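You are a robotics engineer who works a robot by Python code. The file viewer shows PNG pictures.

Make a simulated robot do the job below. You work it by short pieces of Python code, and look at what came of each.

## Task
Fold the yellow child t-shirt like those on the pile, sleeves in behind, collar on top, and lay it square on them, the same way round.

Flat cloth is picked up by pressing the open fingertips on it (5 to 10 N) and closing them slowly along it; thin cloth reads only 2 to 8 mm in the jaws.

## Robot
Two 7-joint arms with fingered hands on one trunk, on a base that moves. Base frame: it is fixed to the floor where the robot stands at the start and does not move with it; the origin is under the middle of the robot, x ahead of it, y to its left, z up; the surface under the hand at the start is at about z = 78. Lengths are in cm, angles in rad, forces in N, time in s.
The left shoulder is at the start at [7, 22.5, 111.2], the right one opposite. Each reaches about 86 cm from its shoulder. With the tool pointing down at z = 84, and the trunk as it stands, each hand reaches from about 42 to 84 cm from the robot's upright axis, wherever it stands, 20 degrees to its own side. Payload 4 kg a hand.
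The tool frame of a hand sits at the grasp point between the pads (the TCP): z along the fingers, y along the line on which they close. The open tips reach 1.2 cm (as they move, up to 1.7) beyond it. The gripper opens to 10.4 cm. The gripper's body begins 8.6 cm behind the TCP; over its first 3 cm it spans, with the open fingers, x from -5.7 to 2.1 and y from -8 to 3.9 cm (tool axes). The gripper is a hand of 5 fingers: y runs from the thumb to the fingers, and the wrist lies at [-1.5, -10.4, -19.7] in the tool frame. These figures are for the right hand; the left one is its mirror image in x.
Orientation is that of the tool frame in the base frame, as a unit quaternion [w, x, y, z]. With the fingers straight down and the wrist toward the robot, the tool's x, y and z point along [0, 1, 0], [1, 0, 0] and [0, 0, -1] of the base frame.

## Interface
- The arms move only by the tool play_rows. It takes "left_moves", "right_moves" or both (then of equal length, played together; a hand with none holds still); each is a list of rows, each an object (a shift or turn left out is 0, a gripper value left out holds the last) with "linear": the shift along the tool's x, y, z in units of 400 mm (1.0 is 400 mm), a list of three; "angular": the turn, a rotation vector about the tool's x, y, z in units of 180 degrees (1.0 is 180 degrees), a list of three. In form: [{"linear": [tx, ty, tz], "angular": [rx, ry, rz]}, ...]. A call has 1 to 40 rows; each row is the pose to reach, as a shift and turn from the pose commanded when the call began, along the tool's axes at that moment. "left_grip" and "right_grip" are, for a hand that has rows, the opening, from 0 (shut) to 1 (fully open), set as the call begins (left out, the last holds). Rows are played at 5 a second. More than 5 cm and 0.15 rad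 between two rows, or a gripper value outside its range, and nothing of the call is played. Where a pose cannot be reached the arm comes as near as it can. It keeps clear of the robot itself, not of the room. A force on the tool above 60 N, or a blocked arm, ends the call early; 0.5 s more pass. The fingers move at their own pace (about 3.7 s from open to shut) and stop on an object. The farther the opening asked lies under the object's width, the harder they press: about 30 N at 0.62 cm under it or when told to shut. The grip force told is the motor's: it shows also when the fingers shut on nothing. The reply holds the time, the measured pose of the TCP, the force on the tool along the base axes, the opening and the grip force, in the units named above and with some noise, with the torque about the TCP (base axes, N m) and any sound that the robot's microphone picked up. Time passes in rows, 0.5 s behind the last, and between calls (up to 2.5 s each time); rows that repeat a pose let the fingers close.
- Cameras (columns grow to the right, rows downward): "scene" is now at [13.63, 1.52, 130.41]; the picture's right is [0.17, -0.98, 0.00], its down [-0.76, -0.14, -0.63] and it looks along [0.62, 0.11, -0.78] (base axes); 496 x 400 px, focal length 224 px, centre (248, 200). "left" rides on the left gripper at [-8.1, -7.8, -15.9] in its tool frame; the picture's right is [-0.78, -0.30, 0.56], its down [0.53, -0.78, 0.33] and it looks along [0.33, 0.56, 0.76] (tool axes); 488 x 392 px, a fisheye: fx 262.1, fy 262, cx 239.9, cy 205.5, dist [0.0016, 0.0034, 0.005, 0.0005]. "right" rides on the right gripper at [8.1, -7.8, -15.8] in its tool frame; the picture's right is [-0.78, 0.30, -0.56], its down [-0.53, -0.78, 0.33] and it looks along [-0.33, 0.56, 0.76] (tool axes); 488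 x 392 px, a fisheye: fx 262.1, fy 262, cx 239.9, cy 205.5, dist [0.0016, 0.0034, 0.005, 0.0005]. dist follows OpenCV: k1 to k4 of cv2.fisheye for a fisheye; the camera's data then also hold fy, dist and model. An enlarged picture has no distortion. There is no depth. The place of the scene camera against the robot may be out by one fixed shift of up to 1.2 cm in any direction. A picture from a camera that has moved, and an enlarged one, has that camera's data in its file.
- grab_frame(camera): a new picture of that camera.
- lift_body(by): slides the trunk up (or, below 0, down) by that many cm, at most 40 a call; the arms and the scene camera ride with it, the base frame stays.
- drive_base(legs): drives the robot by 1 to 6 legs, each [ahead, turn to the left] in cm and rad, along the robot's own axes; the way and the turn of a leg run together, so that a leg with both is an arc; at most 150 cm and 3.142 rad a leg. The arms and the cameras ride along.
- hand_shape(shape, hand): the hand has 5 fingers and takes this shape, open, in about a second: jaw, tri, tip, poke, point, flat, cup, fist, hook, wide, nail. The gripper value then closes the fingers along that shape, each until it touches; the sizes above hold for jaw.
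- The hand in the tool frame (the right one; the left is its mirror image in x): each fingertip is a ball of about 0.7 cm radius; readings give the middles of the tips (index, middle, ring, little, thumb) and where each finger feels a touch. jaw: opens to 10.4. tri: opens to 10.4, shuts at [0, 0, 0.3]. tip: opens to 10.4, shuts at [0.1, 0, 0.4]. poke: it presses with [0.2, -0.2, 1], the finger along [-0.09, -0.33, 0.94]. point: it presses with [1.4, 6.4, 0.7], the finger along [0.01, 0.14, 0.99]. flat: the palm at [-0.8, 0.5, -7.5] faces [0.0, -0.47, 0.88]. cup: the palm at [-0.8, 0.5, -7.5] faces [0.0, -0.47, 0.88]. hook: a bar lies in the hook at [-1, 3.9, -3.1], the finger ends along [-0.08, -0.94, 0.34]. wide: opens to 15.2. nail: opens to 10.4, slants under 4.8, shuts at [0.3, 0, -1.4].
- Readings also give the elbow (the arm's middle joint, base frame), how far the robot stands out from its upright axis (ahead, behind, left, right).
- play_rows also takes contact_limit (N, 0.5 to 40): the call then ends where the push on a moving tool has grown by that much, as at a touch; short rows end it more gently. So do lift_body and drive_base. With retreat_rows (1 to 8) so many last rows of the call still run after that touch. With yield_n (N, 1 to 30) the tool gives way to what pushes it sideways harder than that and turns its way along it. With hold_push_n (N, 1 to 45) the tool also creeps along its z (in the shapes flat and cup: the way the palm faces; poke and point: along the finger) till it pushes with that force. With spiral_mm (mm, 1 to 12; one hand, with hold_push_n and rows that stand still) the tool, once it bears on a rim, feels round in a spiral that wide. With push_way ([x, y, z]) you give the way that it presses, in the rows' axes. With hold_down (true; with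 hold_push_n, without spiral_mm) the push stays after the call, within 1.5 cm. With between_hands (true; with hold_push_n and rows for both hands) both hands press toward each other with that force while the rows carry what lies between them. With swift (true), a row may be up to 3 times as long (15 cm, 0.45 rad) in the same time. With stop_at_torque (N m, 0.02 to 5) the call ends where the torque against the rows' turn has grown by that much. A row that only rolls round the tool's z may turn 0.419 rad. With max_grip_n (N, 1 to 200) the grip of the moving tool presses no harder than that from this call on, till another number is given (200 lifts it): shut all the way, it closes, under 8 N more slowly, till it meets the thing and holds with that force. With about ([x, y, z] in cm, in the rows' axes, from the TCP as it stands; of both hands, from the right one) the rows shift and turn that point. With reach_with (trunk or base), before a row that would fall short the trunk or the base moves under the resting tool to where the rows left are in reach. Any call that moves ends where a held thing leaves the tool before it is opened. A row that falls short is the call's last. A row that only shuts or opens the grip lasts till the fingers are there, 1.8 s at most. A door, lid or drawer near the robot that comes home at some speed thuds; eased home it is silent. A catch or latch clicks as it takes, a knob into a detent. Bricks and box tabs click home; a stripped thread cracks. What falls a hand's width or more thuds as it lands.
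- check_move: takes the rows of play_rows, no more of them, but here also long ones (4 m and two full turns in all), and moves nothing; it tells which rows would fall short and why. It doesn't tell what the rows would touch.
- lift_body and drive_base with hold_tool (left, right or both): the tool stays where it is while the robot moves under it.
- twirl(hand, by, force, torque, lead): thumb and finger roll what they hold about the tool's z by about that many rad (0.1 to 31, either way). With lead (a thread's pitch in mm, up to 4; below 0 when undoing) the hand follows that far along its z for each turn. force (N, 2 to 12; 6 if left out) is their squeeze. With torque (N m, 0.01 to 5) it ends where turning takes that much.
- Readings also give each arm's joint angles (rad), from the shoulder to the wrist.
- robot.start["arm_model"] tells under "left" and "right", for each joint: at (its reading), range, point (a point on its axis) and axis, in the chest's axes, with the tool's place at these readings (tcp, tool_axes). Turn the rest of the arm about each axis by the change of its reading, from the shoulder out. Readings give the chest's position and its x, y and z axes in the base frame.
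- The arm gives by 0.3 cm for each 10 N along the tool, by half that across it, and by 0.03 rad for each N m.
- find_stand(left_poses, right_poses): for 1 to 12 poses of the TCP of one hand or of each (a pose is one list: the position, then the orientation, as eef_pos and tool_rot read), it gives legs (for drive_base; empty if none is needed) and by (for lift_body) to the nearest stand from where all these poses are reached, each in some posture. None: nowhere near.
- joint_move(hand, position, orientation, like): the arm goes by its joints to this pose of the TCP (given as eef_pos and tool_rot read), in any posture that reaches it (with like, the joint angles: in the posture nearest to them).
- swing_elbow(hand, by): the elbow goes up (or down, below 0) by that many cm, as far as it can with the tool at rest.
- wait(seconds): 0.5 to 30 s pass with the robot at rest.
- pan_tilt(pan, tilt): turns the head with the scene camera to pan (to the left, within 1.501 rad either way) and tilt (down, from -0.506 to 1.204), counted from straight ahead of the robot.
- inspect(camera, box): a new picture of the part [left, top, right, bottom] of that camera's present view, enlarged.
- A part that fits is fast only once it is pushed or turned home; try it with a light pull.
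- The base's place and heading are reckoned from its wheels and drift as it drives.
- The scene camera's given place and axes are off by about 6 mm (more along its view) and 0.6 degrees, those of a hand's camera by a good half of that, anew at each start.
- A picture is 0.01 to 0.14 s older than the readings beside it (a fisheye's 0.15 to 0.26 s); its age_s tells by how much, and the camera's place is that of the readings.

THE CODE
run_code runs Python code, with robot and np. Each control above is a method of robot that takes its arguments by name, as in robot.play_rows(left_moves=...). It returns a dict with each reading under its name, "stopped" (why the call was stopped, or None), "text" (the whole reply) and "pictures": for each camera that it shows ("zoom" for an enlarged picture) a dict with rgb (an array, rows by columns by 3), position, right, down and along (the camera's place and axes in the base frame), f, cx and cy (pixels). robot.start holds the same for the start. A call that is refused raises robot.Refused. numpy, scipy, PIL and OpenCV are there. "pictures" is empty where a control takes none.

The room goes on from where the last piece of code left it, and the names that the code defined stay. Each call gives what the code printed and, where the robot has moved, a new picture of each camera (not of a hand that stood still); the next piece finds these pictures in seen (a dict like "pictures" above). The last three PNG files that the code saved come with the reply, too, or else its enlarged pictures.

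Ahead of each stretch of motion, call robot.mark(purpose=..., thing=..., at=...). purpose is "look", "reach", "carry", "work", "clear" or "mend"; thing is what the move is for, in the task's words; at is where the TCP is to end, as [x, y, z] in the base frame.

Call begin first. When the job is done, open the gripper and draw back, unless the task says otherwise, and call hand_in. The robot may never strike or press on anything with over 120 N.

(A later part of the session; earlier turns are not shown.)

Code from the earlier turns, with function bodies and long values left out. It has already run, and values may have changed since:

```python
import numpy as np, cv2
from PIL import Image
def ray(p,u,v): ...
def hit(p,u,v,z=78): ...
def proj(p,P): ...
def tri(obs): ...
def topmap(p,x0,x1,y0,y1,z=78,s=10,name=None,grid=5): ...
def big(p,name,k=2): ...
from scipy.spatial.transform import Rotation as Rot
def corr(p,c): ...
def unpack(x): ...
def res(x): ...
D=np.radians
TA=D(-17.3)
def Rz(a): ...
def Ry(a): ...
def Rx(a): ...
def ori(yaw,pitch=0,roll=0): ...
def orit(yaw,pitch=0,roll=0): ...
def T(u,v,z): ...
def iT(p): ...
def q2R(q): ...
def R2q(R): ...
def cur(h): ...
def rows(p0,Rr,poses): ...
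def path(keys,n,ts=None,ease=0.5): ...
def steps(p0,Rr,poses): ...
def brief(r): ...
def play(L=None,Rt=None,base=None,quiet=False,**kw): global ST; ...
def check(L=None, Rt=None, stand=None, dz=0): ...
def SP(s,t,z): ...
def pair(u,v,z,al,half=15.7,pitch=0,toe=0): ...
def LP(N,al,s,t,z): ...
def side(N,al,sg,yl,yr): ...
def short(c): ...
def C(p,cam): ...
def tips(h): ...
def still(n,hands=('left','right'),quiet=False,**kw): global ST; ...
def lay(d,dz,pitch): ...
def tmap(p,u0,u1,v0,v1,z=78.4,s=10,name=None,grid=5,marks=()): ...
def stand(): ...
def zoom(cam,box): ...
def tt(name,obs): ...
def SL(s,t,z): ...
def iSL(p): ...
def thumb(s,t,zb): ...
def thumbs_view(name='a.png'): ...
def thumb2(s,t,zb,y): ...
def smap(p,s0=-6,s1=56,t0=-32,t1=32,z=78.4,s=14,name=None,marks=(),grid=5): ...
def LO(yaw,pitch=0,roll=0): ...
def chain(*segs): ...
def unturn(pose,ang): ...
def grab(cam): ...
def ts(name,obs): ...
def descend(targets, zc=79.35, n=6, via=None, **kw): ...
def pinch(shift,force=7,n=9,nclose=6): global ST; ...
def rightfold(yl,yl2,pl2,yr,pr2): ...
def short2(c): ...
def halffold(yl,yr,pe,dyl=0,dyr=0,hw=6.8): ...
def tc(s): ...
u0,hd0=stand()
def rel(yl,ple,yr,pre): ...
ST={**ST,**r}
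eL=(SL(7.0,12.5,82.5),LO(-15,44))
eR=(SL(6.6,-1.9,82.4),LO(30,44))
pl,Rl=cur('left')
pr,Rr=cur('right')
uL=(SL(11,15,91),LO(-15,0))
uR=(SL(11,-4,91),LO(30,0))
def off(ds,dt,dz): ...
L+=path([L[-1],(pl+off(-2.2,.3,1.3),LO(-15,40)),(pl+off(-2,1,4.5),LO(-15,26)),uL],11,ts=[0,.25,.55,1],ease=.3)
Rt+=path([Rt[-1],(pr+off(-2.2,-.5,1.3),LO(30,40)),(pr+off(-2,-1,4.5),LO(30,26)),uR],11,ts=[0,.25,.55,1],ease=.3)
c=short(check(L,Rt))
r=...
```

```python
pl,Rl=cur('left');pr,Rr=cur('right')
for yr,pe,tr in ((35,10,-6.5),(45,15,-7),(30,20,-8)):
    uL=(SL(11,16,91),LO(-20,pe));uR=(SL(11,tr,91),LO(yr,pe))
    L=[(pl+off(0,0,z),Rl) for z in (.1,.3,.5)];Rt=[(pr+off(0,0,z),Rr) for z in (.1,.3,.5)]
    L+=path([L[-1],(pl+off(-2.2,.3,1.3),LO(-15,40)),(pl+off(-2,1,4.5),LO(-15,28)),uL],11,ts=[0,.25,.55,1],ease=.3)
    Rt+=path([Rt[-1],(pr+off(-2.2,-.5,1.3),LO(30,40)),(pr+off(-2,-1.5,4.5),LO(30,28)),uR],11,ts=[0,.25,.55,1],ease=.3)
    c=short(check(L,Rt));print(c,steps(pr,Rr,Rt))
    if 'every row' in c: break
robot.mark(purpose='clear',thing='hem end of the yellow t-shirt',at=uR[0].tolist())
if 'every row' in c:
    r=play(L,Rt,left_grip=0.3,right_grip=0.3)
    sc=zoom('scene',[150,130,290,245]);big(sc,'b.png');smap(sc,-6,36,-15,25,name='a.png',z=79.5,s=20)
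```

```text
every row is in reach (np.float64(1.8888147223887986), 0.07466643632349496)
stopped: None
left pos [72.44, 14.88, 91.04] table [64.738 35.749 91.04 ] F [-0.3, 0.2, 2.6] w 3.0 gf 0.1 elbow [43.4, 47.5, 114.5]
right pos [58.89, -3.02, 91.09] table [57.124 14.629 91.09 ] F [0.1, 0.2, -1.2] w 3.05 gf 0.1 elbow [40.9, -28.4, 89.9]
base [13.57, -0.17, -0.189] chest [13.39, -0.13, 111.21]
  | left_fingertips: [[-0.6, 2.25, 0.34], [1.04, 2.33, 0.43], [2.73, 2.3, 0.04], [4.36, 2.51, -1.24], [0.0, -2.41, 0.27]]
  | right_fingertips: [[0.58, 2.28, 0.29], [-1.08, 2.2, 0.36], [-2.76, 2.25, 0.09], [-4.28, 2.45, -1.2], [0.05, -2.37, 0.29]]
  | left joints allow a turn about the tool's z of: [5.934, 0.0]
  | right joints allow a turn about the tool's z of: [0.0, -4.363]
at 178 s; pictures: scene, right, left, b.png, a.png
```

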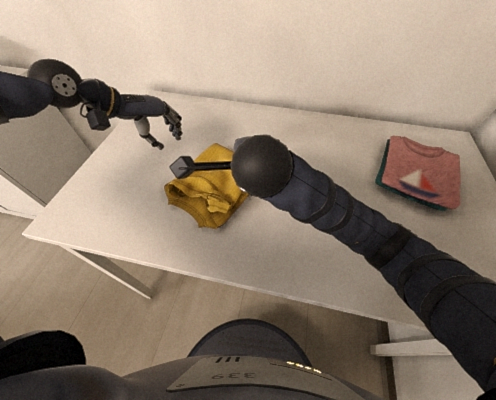

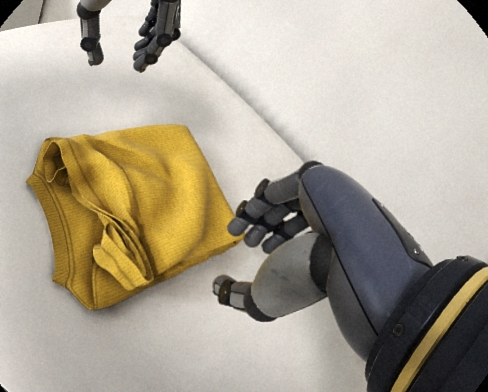

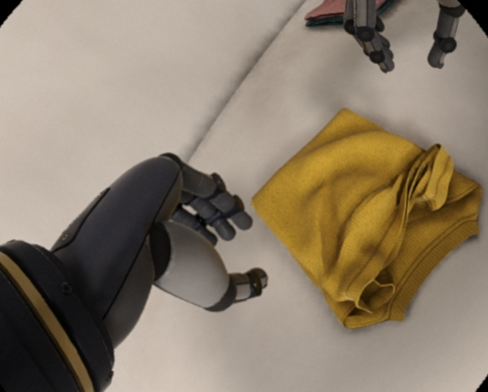

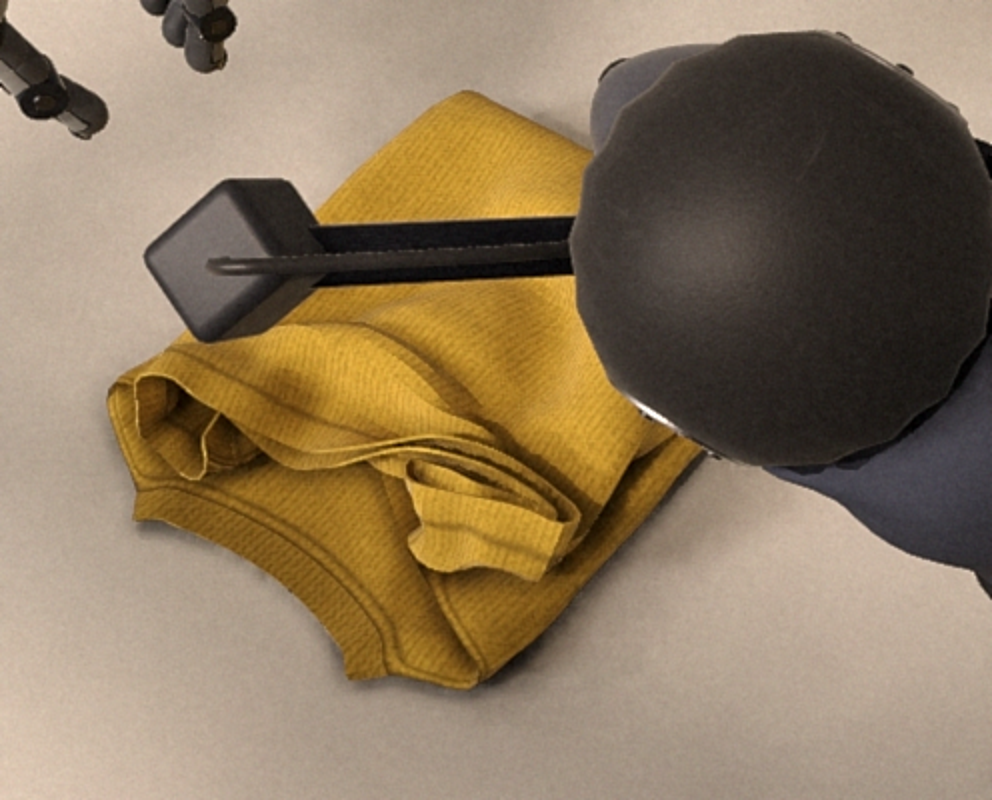

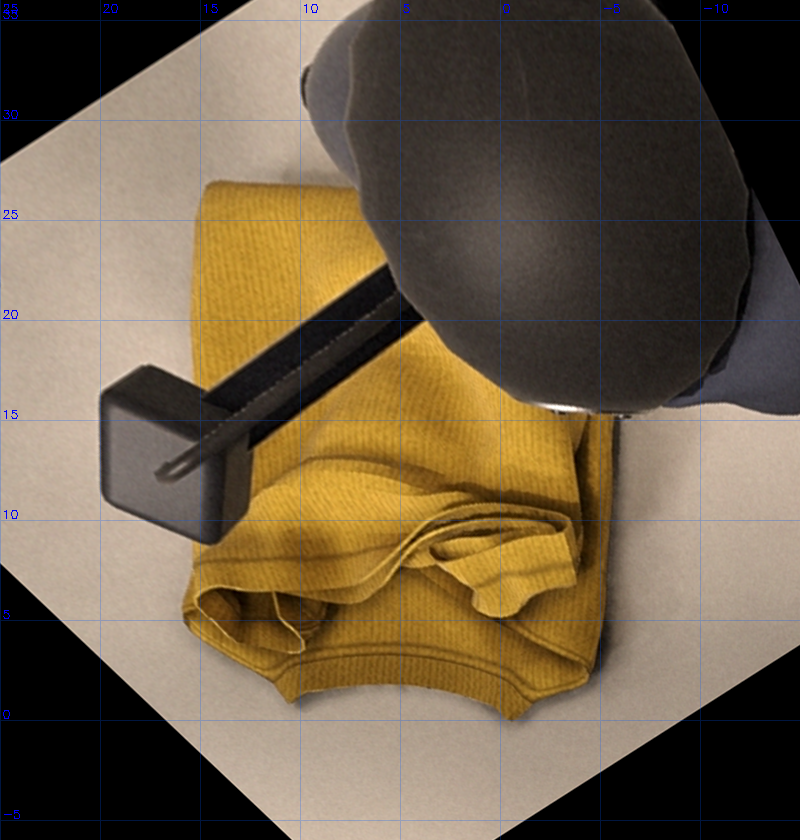

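```python
q1=zoom('right',[20,115,250,320]);q2=zoom('left',[245,100,488,340])
big(q1,'a.png');big(q2,'b.png')
q3=zoom('right',[70,190,175,300]);q4=zoom('left',[375,130,470,230])
Image.fromarray(np.hstack([q3['rgb'],q4['rgb']])).resize((1952,976),Image.BICUBIC).save('c.png')
```

```text
at 178 s; pictures: a.png, b.png, c.png
```

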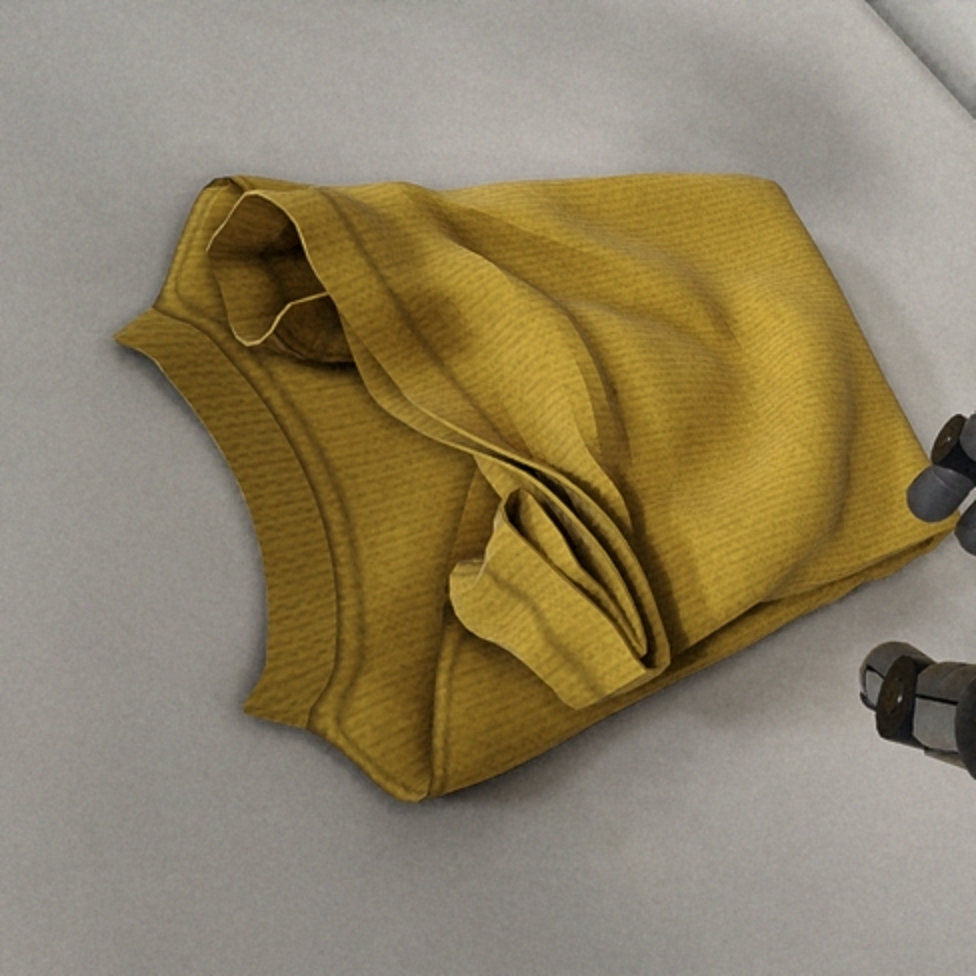

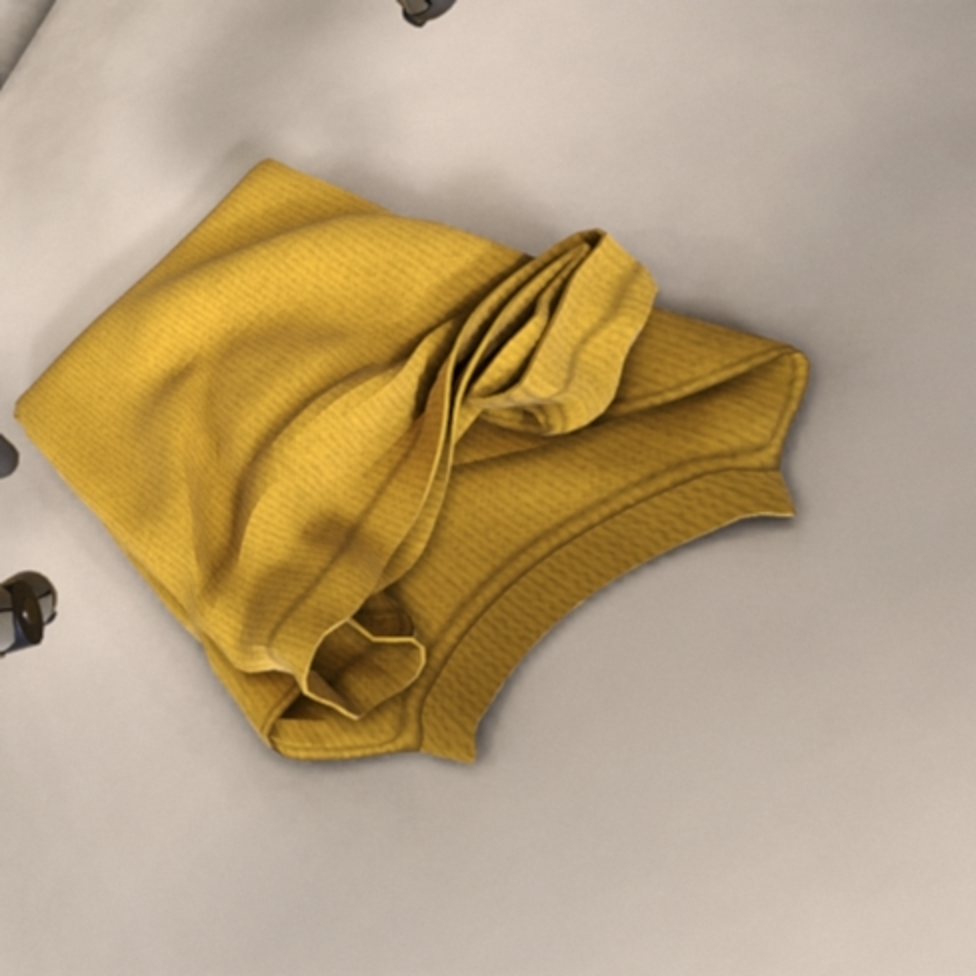

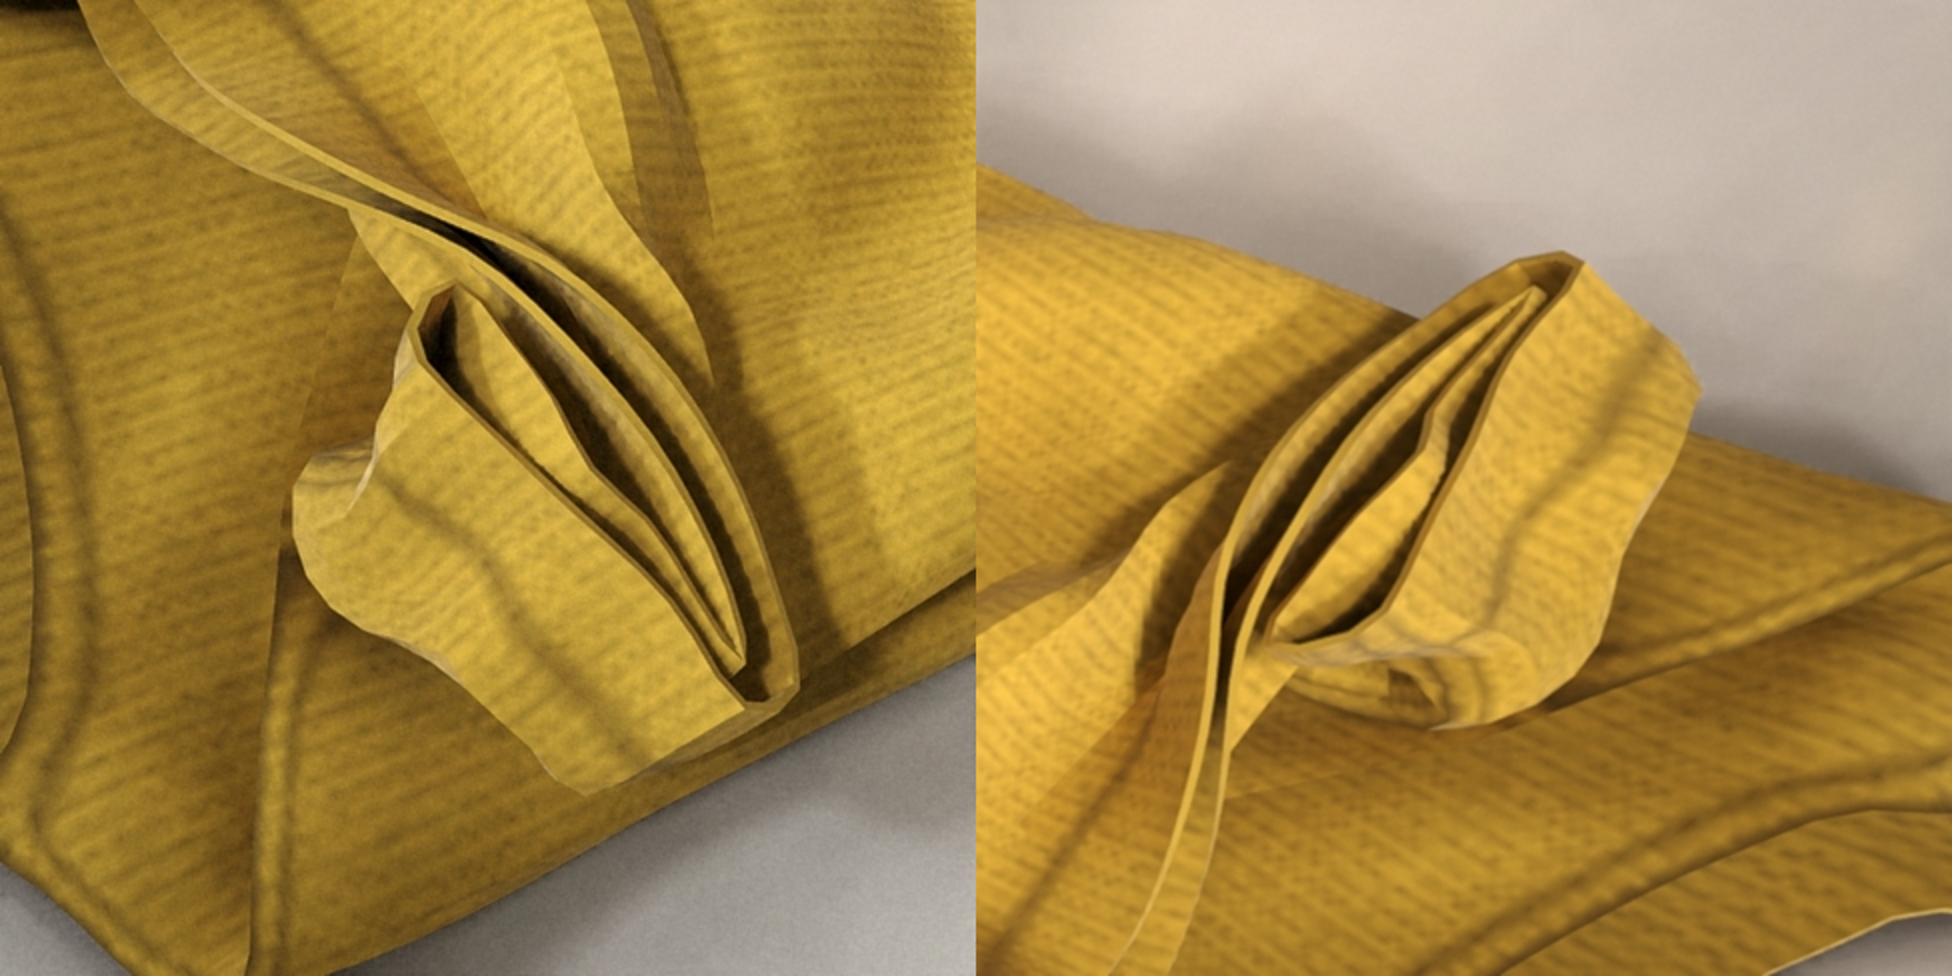

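```python
ts('R tail corner',[(q3,745/2,708/2),(q4,(1585-976)/2,262/2)])
ts('R tail inner',[(q3,450/2,283/2),(q4,(1263-976)/2,640/2)])
ts('R tail b',[(q3,413/2,335/2),(q4,(1390-976)/2,612/2)])
ts('R bend',[(q3,585/2,795/2),(q4,(1700-976)/2,392/2)])
ts('L flap tip',[(q1,250/2,345/2),(q2,422/2,645/2)])
ts('L hem corner',[(q1,245/2,193/2),(q2,303/2,690/2)])
ts('L hem low',[(q1,207/2,248/2),(q2,356/2,717/2)])
ts('fold L',[(q1,777/2,182/2),(q2,15/2,410/2)])
ts('fold R',[(q1,962/2,515/2),(q2,270/2,158/2)])
ts('neck L',[(q1,114/2,338/2),(q2,475/2,763/2)])
ts('neck R',[(q1,244/2,711/2),(q2,795/2,517/2)])
ts('sh R',[(q1,425/2,798/2),(q2,803/2,353/2)])
ts('sh L',[(q1,222/2,178/2),(q2,270/2,745/2)])
Image.fromarray(np.hstack([smap(q1,-4,32,-12,22,z=79.8,s=20),smap(q2,-4,32,-12,22,z=79.8,s=20)])).save('a.png')
```

```text
R tail corner [ 7.628 -4.594 82.492] [0.01 0.01]
R tail inner [ 7.331  2.107 81.778] [0.08 0.08]
R tail b [ 6.206  1.33  82.611] [0.05 0.05]
R bend [ 6.131 -4.439 80.504] [0.09 0.09]
L flap tip [ 3.631  9.54  79.503] [0.14 0.14]
L hem corner [ 4.659 13.29  81.535] [0.05 0.05]
L hem low [ 3.574 12.79  79.754] [0.01 0.01]
fold L [25.639 13.55  80.401] [0.1 0.1]
fold R [23.271 -5.488 81.288] [0.16 0.16]
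neck L [ 0.992 11.295 78.004] [0.07 0.07]
neck R [ 0.086 -0.15  78.189] [0.06 0.06]
sh R [ 2.424 -4.439 79.279] [0.01 0.01]
sh L [ 4.831 15.639 79.35 ] [0.02 0.02]
at 178 s; pictures: a.png
```

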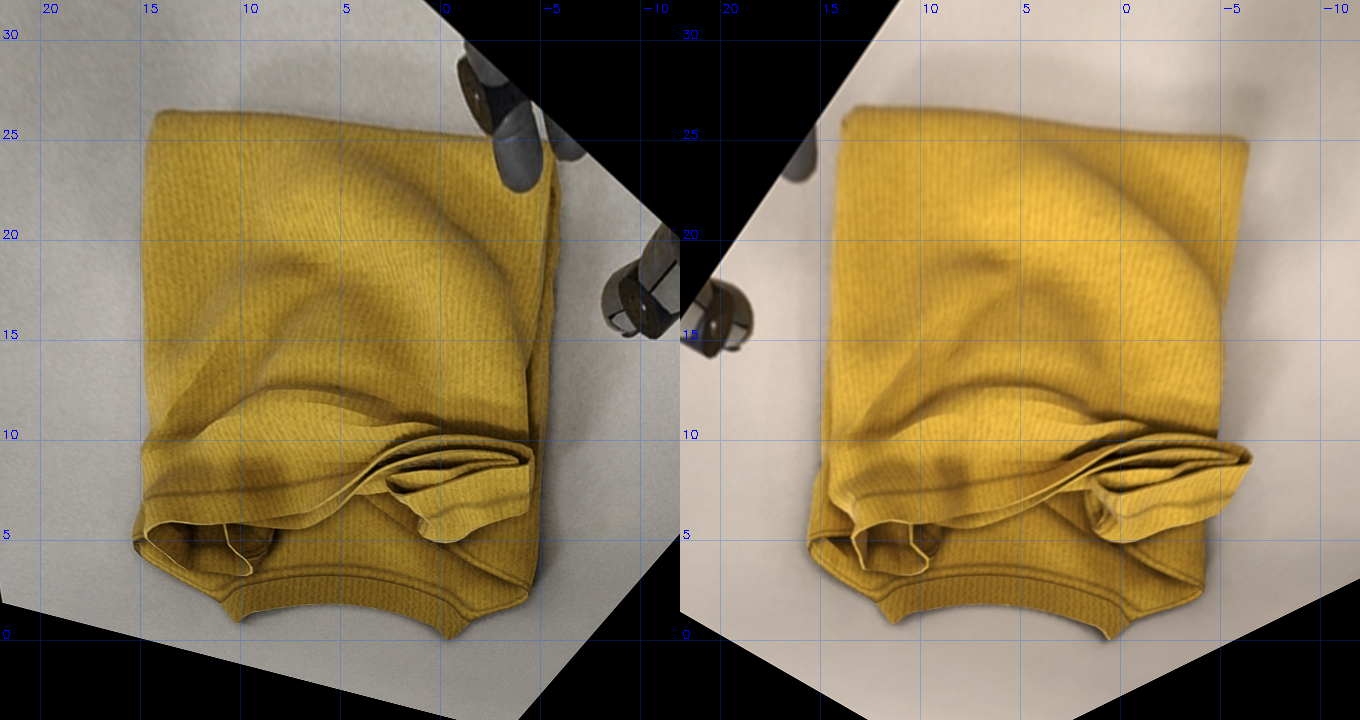

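```python
pl,Rl=cur('left');pr,Rr=cur('right')
Rb=LO(-14,0);yb=4.35
def fing(s,t,zb): return (SL(s,t,zb+0.7)-Rb@np.array([1.1,yb,0.4]),Rb)   # middle fingertip
wR=(SL(24,-16,92),LO(40,0))
L=path([(pl,Rl),fing(13,3,89),fing(11.2,-1.6,85),fing(10.6,-1.7,81.05)],14,ts=[0,.5,.75,1],ease=.4)
Rt=path([(pr,Rr),wR],8,ease=.6)+[wR]*6
L2=path([L[-1],fing(6,-1.7,80.8),fing(1.6,-1.7,80.35),fing(0.3,-1.5,82)],10,ts=[0,.42,.83,1],ease=.2)
c=short(check(L+L2,Rt+[wR]*10));print(c,steps(pl,Rl,L),steps(pr,Rr,Rt))
robot.mark(purpose='mend',thing='curled hem corner of the yellow t-shirt',at=L2[-1][0].tolist())
if 'every row' in c:
    r=play(L,Rt,left_grip=0.7,right_grip=0.27)
    big(zoom('left',[170,150,380,350]),'a.png')
```

```text
left hand would fall short: row 22, 23, 24 (row 22: joint 4 at its end (1 is at the shoulder); short by 0.3 cm and 0.0 rad; the last pose is in reach with the trunk moved (np.float64(2.4739716981511357), 0.03501803676001362) (np.float64(2.581800450397068), 0.030776168020699837)
at 178 s; pictures: scene
```

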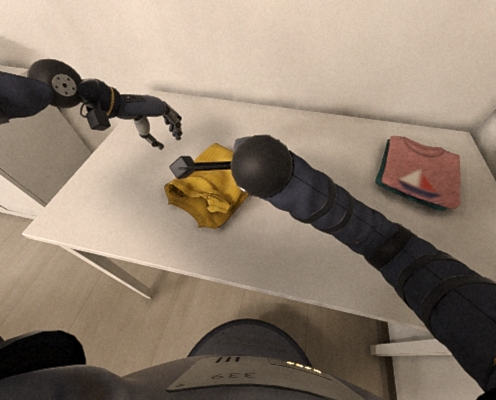

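```python
Rb=LO(-14,-12);yb=3.5
L=path([(pl,Rl),fing(13,3,89),fing(11.2,-1.6,85),fing(10.6,-1.7,81.05)],14,ts=[0,.5,.75,1],ease=.4)
L2=path([L[-1],fing(6,-1.7,80.8),fing(1.6,-1.7,80.35),fing(0.5,-1.5,82)],10,ts=[0,.42,.83,1],ease=.2)
c=short(check(L+L2,Rt+[wR]*10));print(c,steps(pl,Rl,L),steps(pr,Rr,Rt))
robot.mark(purpose='mend',thing='curled hem corner of the yellow t-shirt',at=L2[-1][0].tolist())
if 'every row' in c:
    r=play(L,Rt,left_grip=0.53,right_grip=0.27)
    big(zoom('left',[170,150,380,350]),'a.png')
```

```text
left hand would fall short: row 6, 7, 8, 9, 10, 11, 12, 13, 16, 17, 18, 19, 20, 21, 22, 23, 24 (row 6: joint 6, 7 at its end (1 is at the shoulder); short by 0.7 cm and 0 (np.float64(2.511483176639299), 0.06841308024593713) (np.float64(2.581800450397068), 0.030776168020699837)
at 178 s; pictures: scene
```

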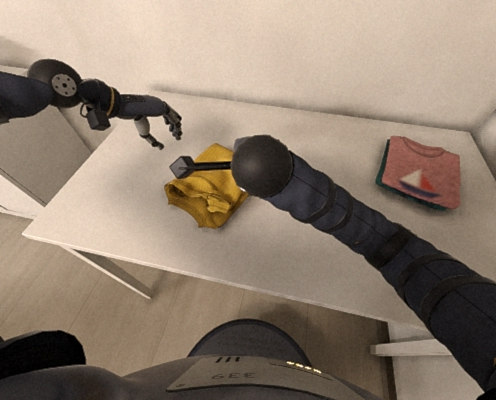

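```python
AM=robot.start['arm_model']
def FK(h,q):
    m=AM[h];M=np.eye(3);o=np.zeros(3);pts=[];axs=[]
    for i in range(7):
        p=M@np.array(m['point'][i])+o;a=M@np.array(m['axis'][i]);pts.append(p);axs.append(a)
        Ri=Rot.from_rotvec(a*(q[i]-m['at'][i])).as_matrix();M=Ri@M;o=Ri@(o-p)+p
    return M@np.array(m['tcp'])+o,M@np.array(m['tool_axes']).T,np.array(pts),np.array(axs)
def chest(st=None,z=None):
    if st is None: return np.array(ST['chest position']),np.array(ST['chest axes']).T
    return T(st[0],st[1],z or ST['chest position'][2]),Rz(D(st[2])+TA)
def IK(h,pose,q0,st=None,z=None,it=60):
    c,Mc=chest(st,z);p=Mc.T@(pose[0]-c);R=Mc.T@pose[1];q=np.array(q0,float);lo,hi=np.array(AM[h]['range']).T
    for _ in range(it):
        x,Rx_,P,A=FK(h,q);e=np.r_[(p-x)/30,Rot.from_matrix(R@Rx_.T).as_rotvec()]
        if np.abs(e).max()<1e-4: break
        J=np.vstack([np.cross(A,x-P).T/30,A.T]);dq=J.T@np.linalg.solve(J@J.T+1e-4*np.eye(6),e)
        q=np.clip(q+dq*min(1,.3/np.abs(dq).max()),lo,hi)
    x,Rx_,P,A=FK(h,q)
    return q,np.abs(e).max(),iT(Mc@P[3]+c),iT(Mc@P[5]+c)
for h in ('left','right'):
    q=ST[h+'_joint angles'];print(h,q,IK(h,cur(h),q)[1:])
print(AM['left']['range'])
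for by in (-5,-10,-15,-20):
    q=np.array(ST['left_joint angles']);
# self-motion of the left arm at the present tool pose
q=np.array(ST['left_joint angles'],float)
for sgn in (1,-1):
    qq=q.copy();prev=None
    for k in range(24):
        x,R_,P,A=FK('left',qq);J=np.vstack([np.cross(A,x-P).T/30,A.T]);n=np.linalg.svd(J)[2][-1]
        n=n*sgn*np.sign(n[2]) if prev is None else n*np.sign(n@prev);prev=n
        qq,e,el,wr=IK('left',cur('left'),qq+0.12*n)
        if k%4==3: print(sgn,qq,round(e,3),el)
```

```text
left [1.868, 1.189, -2.021, 1.822, -1.223, 0.581, 2.763] (np.float64(5.412733823002668e-07), array([ 27.349,  58.307, 114.48 ]), array([ 55.17 ,  45.786, 108.591]))
right [0.841, 0.056, -1.049, 2.108, 0.115, -1.976, 0.998] (np.float64(1.1204592417139261e-06), array([ 47.439, -14.932,  89.914]), array([ 44.317,   9.595, 108.719]))
[[-1.15192, 2.96706], [-0.40143, 2.56563], [-2.56563, 2.56563], [0.03491, 2.51327], [-2.86234, 2.86234], [-2.00713, 2.00713], [-3.00197, 3.00197]]
1 [ 1.588  1.217 -1.672  1.821 -1.345  0.688  2.817] 0.0 [ 26.984  58.591 111.242]
1 [ 1.3    1.209 -1.318  1.821 -1.442  0.793  2.845] 0.0 [ 26.817  58.487 108.088]
1 [ 1.022  1.161 -0.963  1.821 -1.539  0.914  2.858] 0.0 [ 26.854  57.916 104.531]
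1 [ 0.779  1.053 -0.618  1.821 -1.652  1.076  2.853] 0.0 [ 27.272  56.439 100.011]
1 [ 0.617  0.865 -0.308  1.821 -1.798  1.294  2.816] 0.0 [28.495 53.193 94.484]
1 [ 0.556  0.621 -0.057  1.821 -1.976  1.545  2.734] 0.0 [30.815 47.791 89.401]
-1 [ 2.11   1.119 -2.344  1.821 -1.037  0.466  2.656] 0.0 [ 28.001  57.493 118.092]
-1 [ 2.257  1.033 -2.566  1.821 -0.794  0.374  2.482] 0.0 [ 28.802  56.31  121.219]
-1 [ 2.257  1.033 -2.566  1.821 -0.794  0.374  2.482] 0.0 [ 28.802  56.31  121.219]
-1 [ 2.257  1.033 -2.566  1.821 -0.794  0.374  2.482] 0.0 [ 28.802  56.31  121.219]
-1 [ 2.257  1.033 -2.566  1.821 -0.794  0.374  2.482] 0.0 [ 28.802  56.31  121.219]
-1 [ 2.257  1.033 -2.566  1.821 -0.794  0.374  2.482] 0.0 [ 28.802  56.31  121.219]
at 178 s; pictures: none, as the robot has not moved
```

```python
pr,Rr=cur('right')
Rt=path([(pr,Rr),wR],8,ease=.6);print(short(check(None,Rt)))
robot.mark(purpose='reach',thing='folded edge of the yellow t-shirt',at=wR[0].tolist())
r=play(None,Rt,right_grip=0.27,quiet=True);print(r['stopped'],r['right_elbow'],r['right_joint angles'])
tg=fing(11.8,0,90.5)
qn,e,el,wr=IK('left',tg,[1.4,1.1,-1.2,1.9,1.5,-1.2,0.4]);print(qn,e,el)
robot.mark(purpose='mend',thing='curled hem corner of the yellow t-shirt',at=tg[0].tolist())
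r=robot.joint_move(hand='left',position=tg[0].tolist(),orientation=[float(x) for x in R2q(tg[1])],like=qn.tolist());ST={**ST,**r};brief(r);print(r['left_joint angles'])
```

```text
every row is in reach
None [38.1, -41.4, 94.3] [0.929, 0.459, -0.782, 2.039, 0.637, -1.765, 0.763]
[ 1.429  0.844 -1.319  2.1    1.34  -1.367  0.54 ] 1.8375652202522237e-05 [ 37.612  52.854 108.478]
stopped: None
left pos [60.5, 3.6, 92.32] table [56.692 21.428 92.32 ] F [1.5, -0.3, 0.6] w 3.0 gf 0.0 elbow [51.6, 39.4, 109.0]
right pos [63.43, -18.4, 92.06] table [66.032  1.295 92.06 ] F [0.6, 1.8, -0.7] w 2.89 gf 0.0 elbow [38.2, -41.3, 94.3]
base [13.57, -0.17, -0.189] chest [13.36, -0.12, 111.22]
  | left_fingertips: [[-0.6, 2.25, 0.34], [1.04, 2.33, 0.43], [2.73, 2.3, 0.04], [4.36, 2.51, -1.24], [-0.06, -2.32, 0.35]]
  | right_fingertips: [[0.5, 2.07, 0.46], [-1.08, 2.2, 0.36], [-2.73, 2.26, 0.09], [-4.35, 2.35, -1.18], [0.04, -2.15, 0.26]]
[1.456, 0.848, -1.349, 2.103, 1.344, -1.351, 0.55]
at 184 s; pictures: scene, right, left
```

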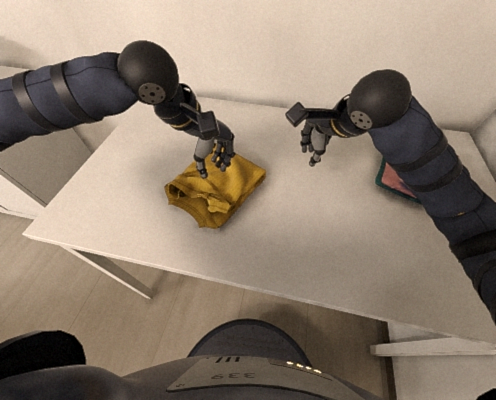

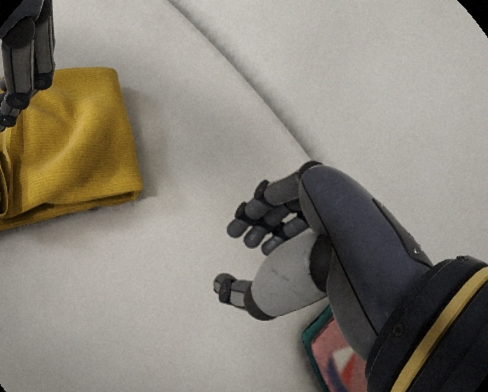

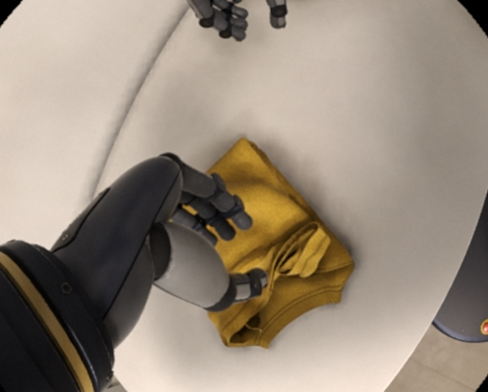

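```python
print(ST.keys())
print(stand())
for h in ['left','right']:
    p,R=cur(h); print(h,np.round(iSL(p),1),np.round(iT(p),1))
g=grab('scene'); big(g,'scene.png')
```

```text
dict_keys(['stopped', 'text', 't', 'left_eef_pos', 'left_tool_rot', 'left_ft_force', 'left_ft_torque', 'left_width', 'left_grip_force', 'left_shape', 'left_fingertips', 'left_joint angles', 'left_elbow', 'right_eef_pos', 'right_tool_rot', 'right_ft_force', 'right_ft_torque', 'right_width', 'right_grip_force', 'right_shape', 'right_fingertips', 'right_joint angles', 'right_elbow', 'trunk travel left (down, up)', 'robot x, y, heading', 'stands out', 'chest position', 'chest axes', 'head pan, tilt', 'pictures', "left joints allow a turn about the tool's z of", "right joints allow a turn about the tool's z of", 'stopped in row 8 (left hand)', 'left_mean force', 'right_mean force', 'stopped in row 6 (right hand)', 'stopped in row 6 (left hand)'])
(array([13.007,  3.873]), np.float64(6.471097672027443))
left [ 8.3 -0.3 92.3] [56.7 21.4 92.3]
right [ 23.9 -16.   92.1] [66.   1.3 92.1]
at 184 s; pictures: scene.png
```

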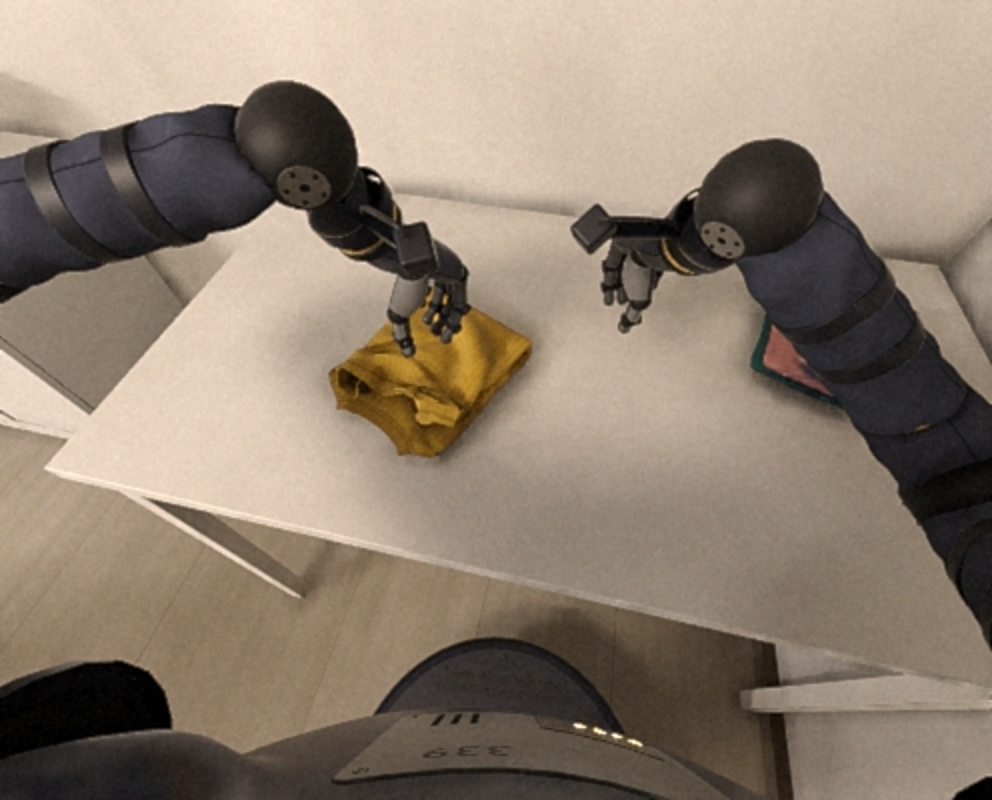

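```python
z1=zoom('scene',[155,140,280,240]); big(z1,'z1.png',2)
gl=grab('left'); big(gl,'gl.png')
gr=grab('right'); big(gr,'gr.png')
print(np.round([iSL(np.array(x)) for x in tips('left')],1))
```

```text
[[10.2 -1.3 91.5]
 [10.7  0.2 91.4]
 [11.1  1.9 91.8]
 [12.   3.3 93. ]
 [ 6.   0.2 92.5]]
at 184 s; pictures: z1.png, gl.png, gr.png
```

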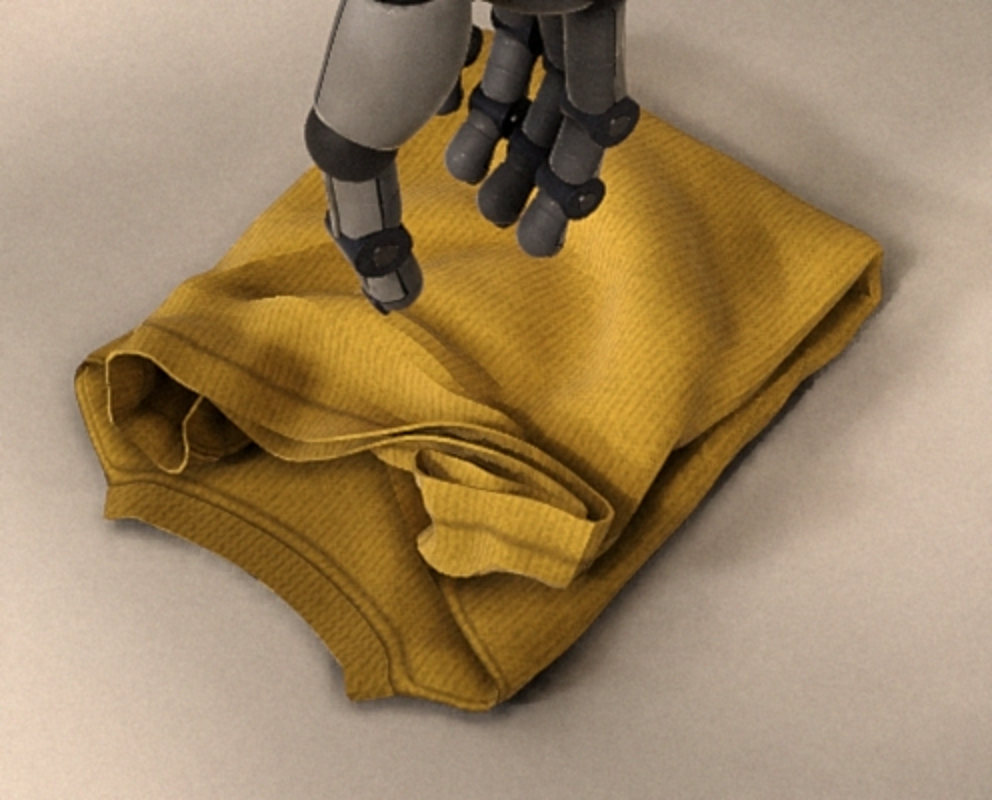

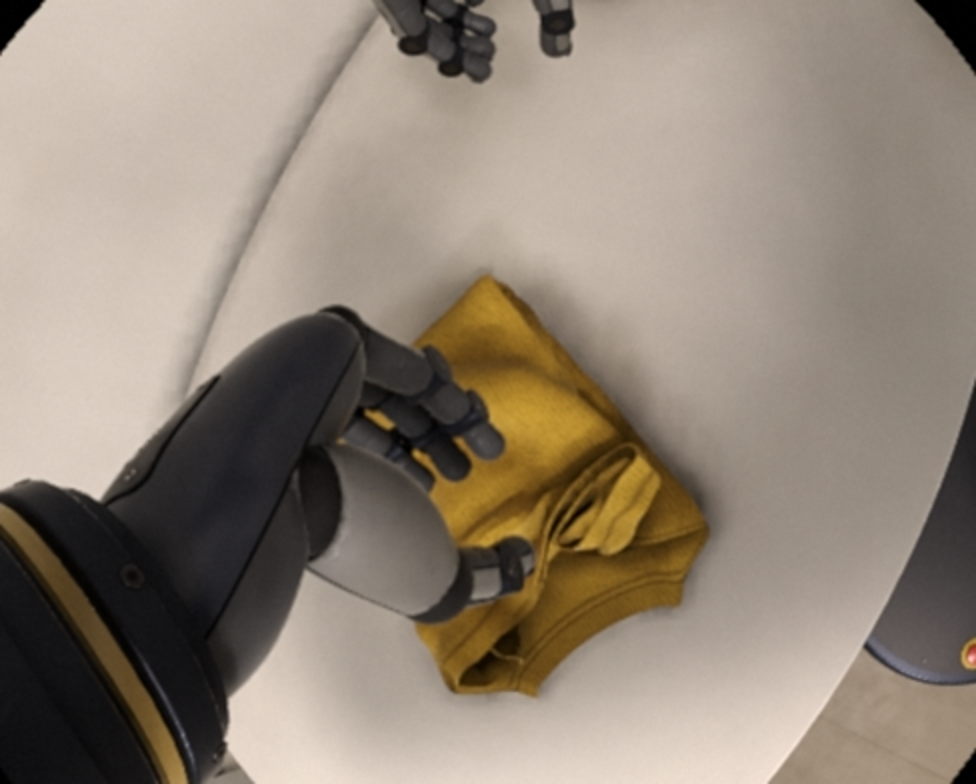

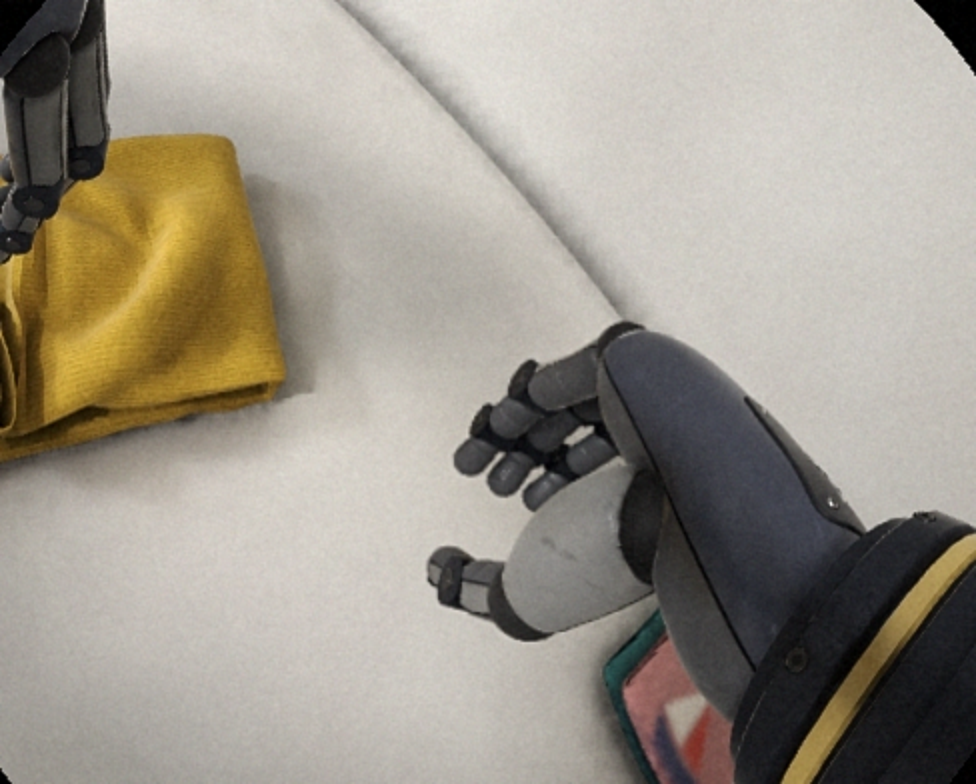

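```python
c=cur('left')
keys=[c,fing(11.2,-1.6,85),fing(10.6,-1.7,81.05)]
L1=path(keys,8,ts=[0,.55,1],ease=.5)
keys2=[fing(10.6,-1.7,81.05),fing(6,-1.7,80.8),fing(1.6,-1.7,80.35),fing(0.5,-1.5,82)]
L2=path(keys2,14,ease=.3)
print(short(check(L1+L2)))
print(steps(*c,L1+L2))
q=ST['left_joint angles']
for p in (L1+L2)[::3]:
    q,err,el,wr=IK('left',p,q); print(np.round(q,2),round(float(np.max(err)),2) if np.ndim(err) else round(err,2),np.round(el,0),np.round(wr,0))
```

```text
every row is in reach
(np.float64(1.5298381427430374), 0.001547389705515681)
[ 1.44  0.85 -1.36  2.11  1.32 -1.34  0.56] 0.0 [ 38.  53. 109.] [ 52.  26. 113.]
[ 1.36  0.83 -1.42  2.14  1.21 -1.28  0.61] 0.0 [ 38.  53. 107.] [ 51.  25. 109.]
[ 1.29  0.84 -1.46  2.14  1.11 -1.22  0.62] 0.0 [ 37.  53. 105.] [ 51.  25. 105.]
[ 1.27  0.87 -1.47  2.18  1.08 -1.21  0.64] 0.0 [ 36.  53. 105.] [ 50.  25. 104.]
[ 1.26  0.93 -1.48  2.26  1.06 -1.21  0.66] 0.0 [ 34.  54. 105.] [ 47.  26. 104.]
[ 1.23  1.   -1.49  2.35  1.03 -1.21  0.69] 0.0 [ 32.  56. 105.] [ 45.  27. 104.]
[ 1.21  1.07 -1.5   2.42  1.   -1.2   0.7 ] 0.0 [ 31.  57. 105.] [ 42.  28. 104.]
[ 1.24  1.11 -1.48  2.47  1.05 -1.22  0.7 ] 0.0 [ 30.  57. 106.] [ 41.  29. 105.]
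at 184 s; pictures: scene
```

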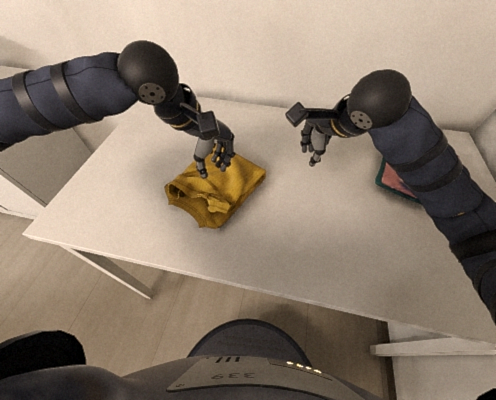

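```python
robot.mark(purpose='mend',thing='hooked hem corner of the yellow t-shirt',at=[float(x) for x in L2[-1][0]])
r=play(L1,left_grip=0.53)
print(np.round([iSL(np.array(x)) for x in tips('left')],1))
z1=zoom('scene',[155,140,280,240]); big(z1,'z1.png',2)
gl=grab('left'); big(gl,'gl.png')
z2=zoom('right',[0,40,160,260]); big(z2,'z2.png',2)
```

```text
stopped: None
left pos [58.49, 3.01, 82.87] table [54.949 20.267 82.87 ] F [0.8, -2.3, 1.8] w 5.45 gf 0.1 elbow [50.8, 39.4, 104.3]
right pos [63.45, -18.39, 92.11] table [66.048  1.31  92.11 ] F [0.5, 1.5, -0.5] w 2.89 gf 0.0 elbow [38.2, -41.3, 94.3]
base [13.57, -0.17, -0.189] chest [13.39, -0.13, 111.23]
  | left_fingertips: [[-0.58, 3.57, 0.41], [1.11, 3.43, 0.42], [2.73, 3.45, 0.04], [4.35, 3.67, -1.13], [-0.04, -3.47, 0.32]]
  | right_fingertips: [[0.5, 2.07, 0.46], [-1.08, 2.2, 0.36], [-2.73, 2.26, 0.09], [-4.35, 2.35, -1.18], [0.04, -2.15, 0.26]]
  | left joints allow a turn about the tool's z of: [3.491, -2.269]
[[10.2 -3.3 81.7]
 [10.5 -1.7 81.7]
 [11.  -0.1 82.1]
 [11.8  1.3 83.2]
 [ 3.7 -1.1 83.3]]
at 186 s; pictures: scene, left, z1.png, gl.png, z2.png
```

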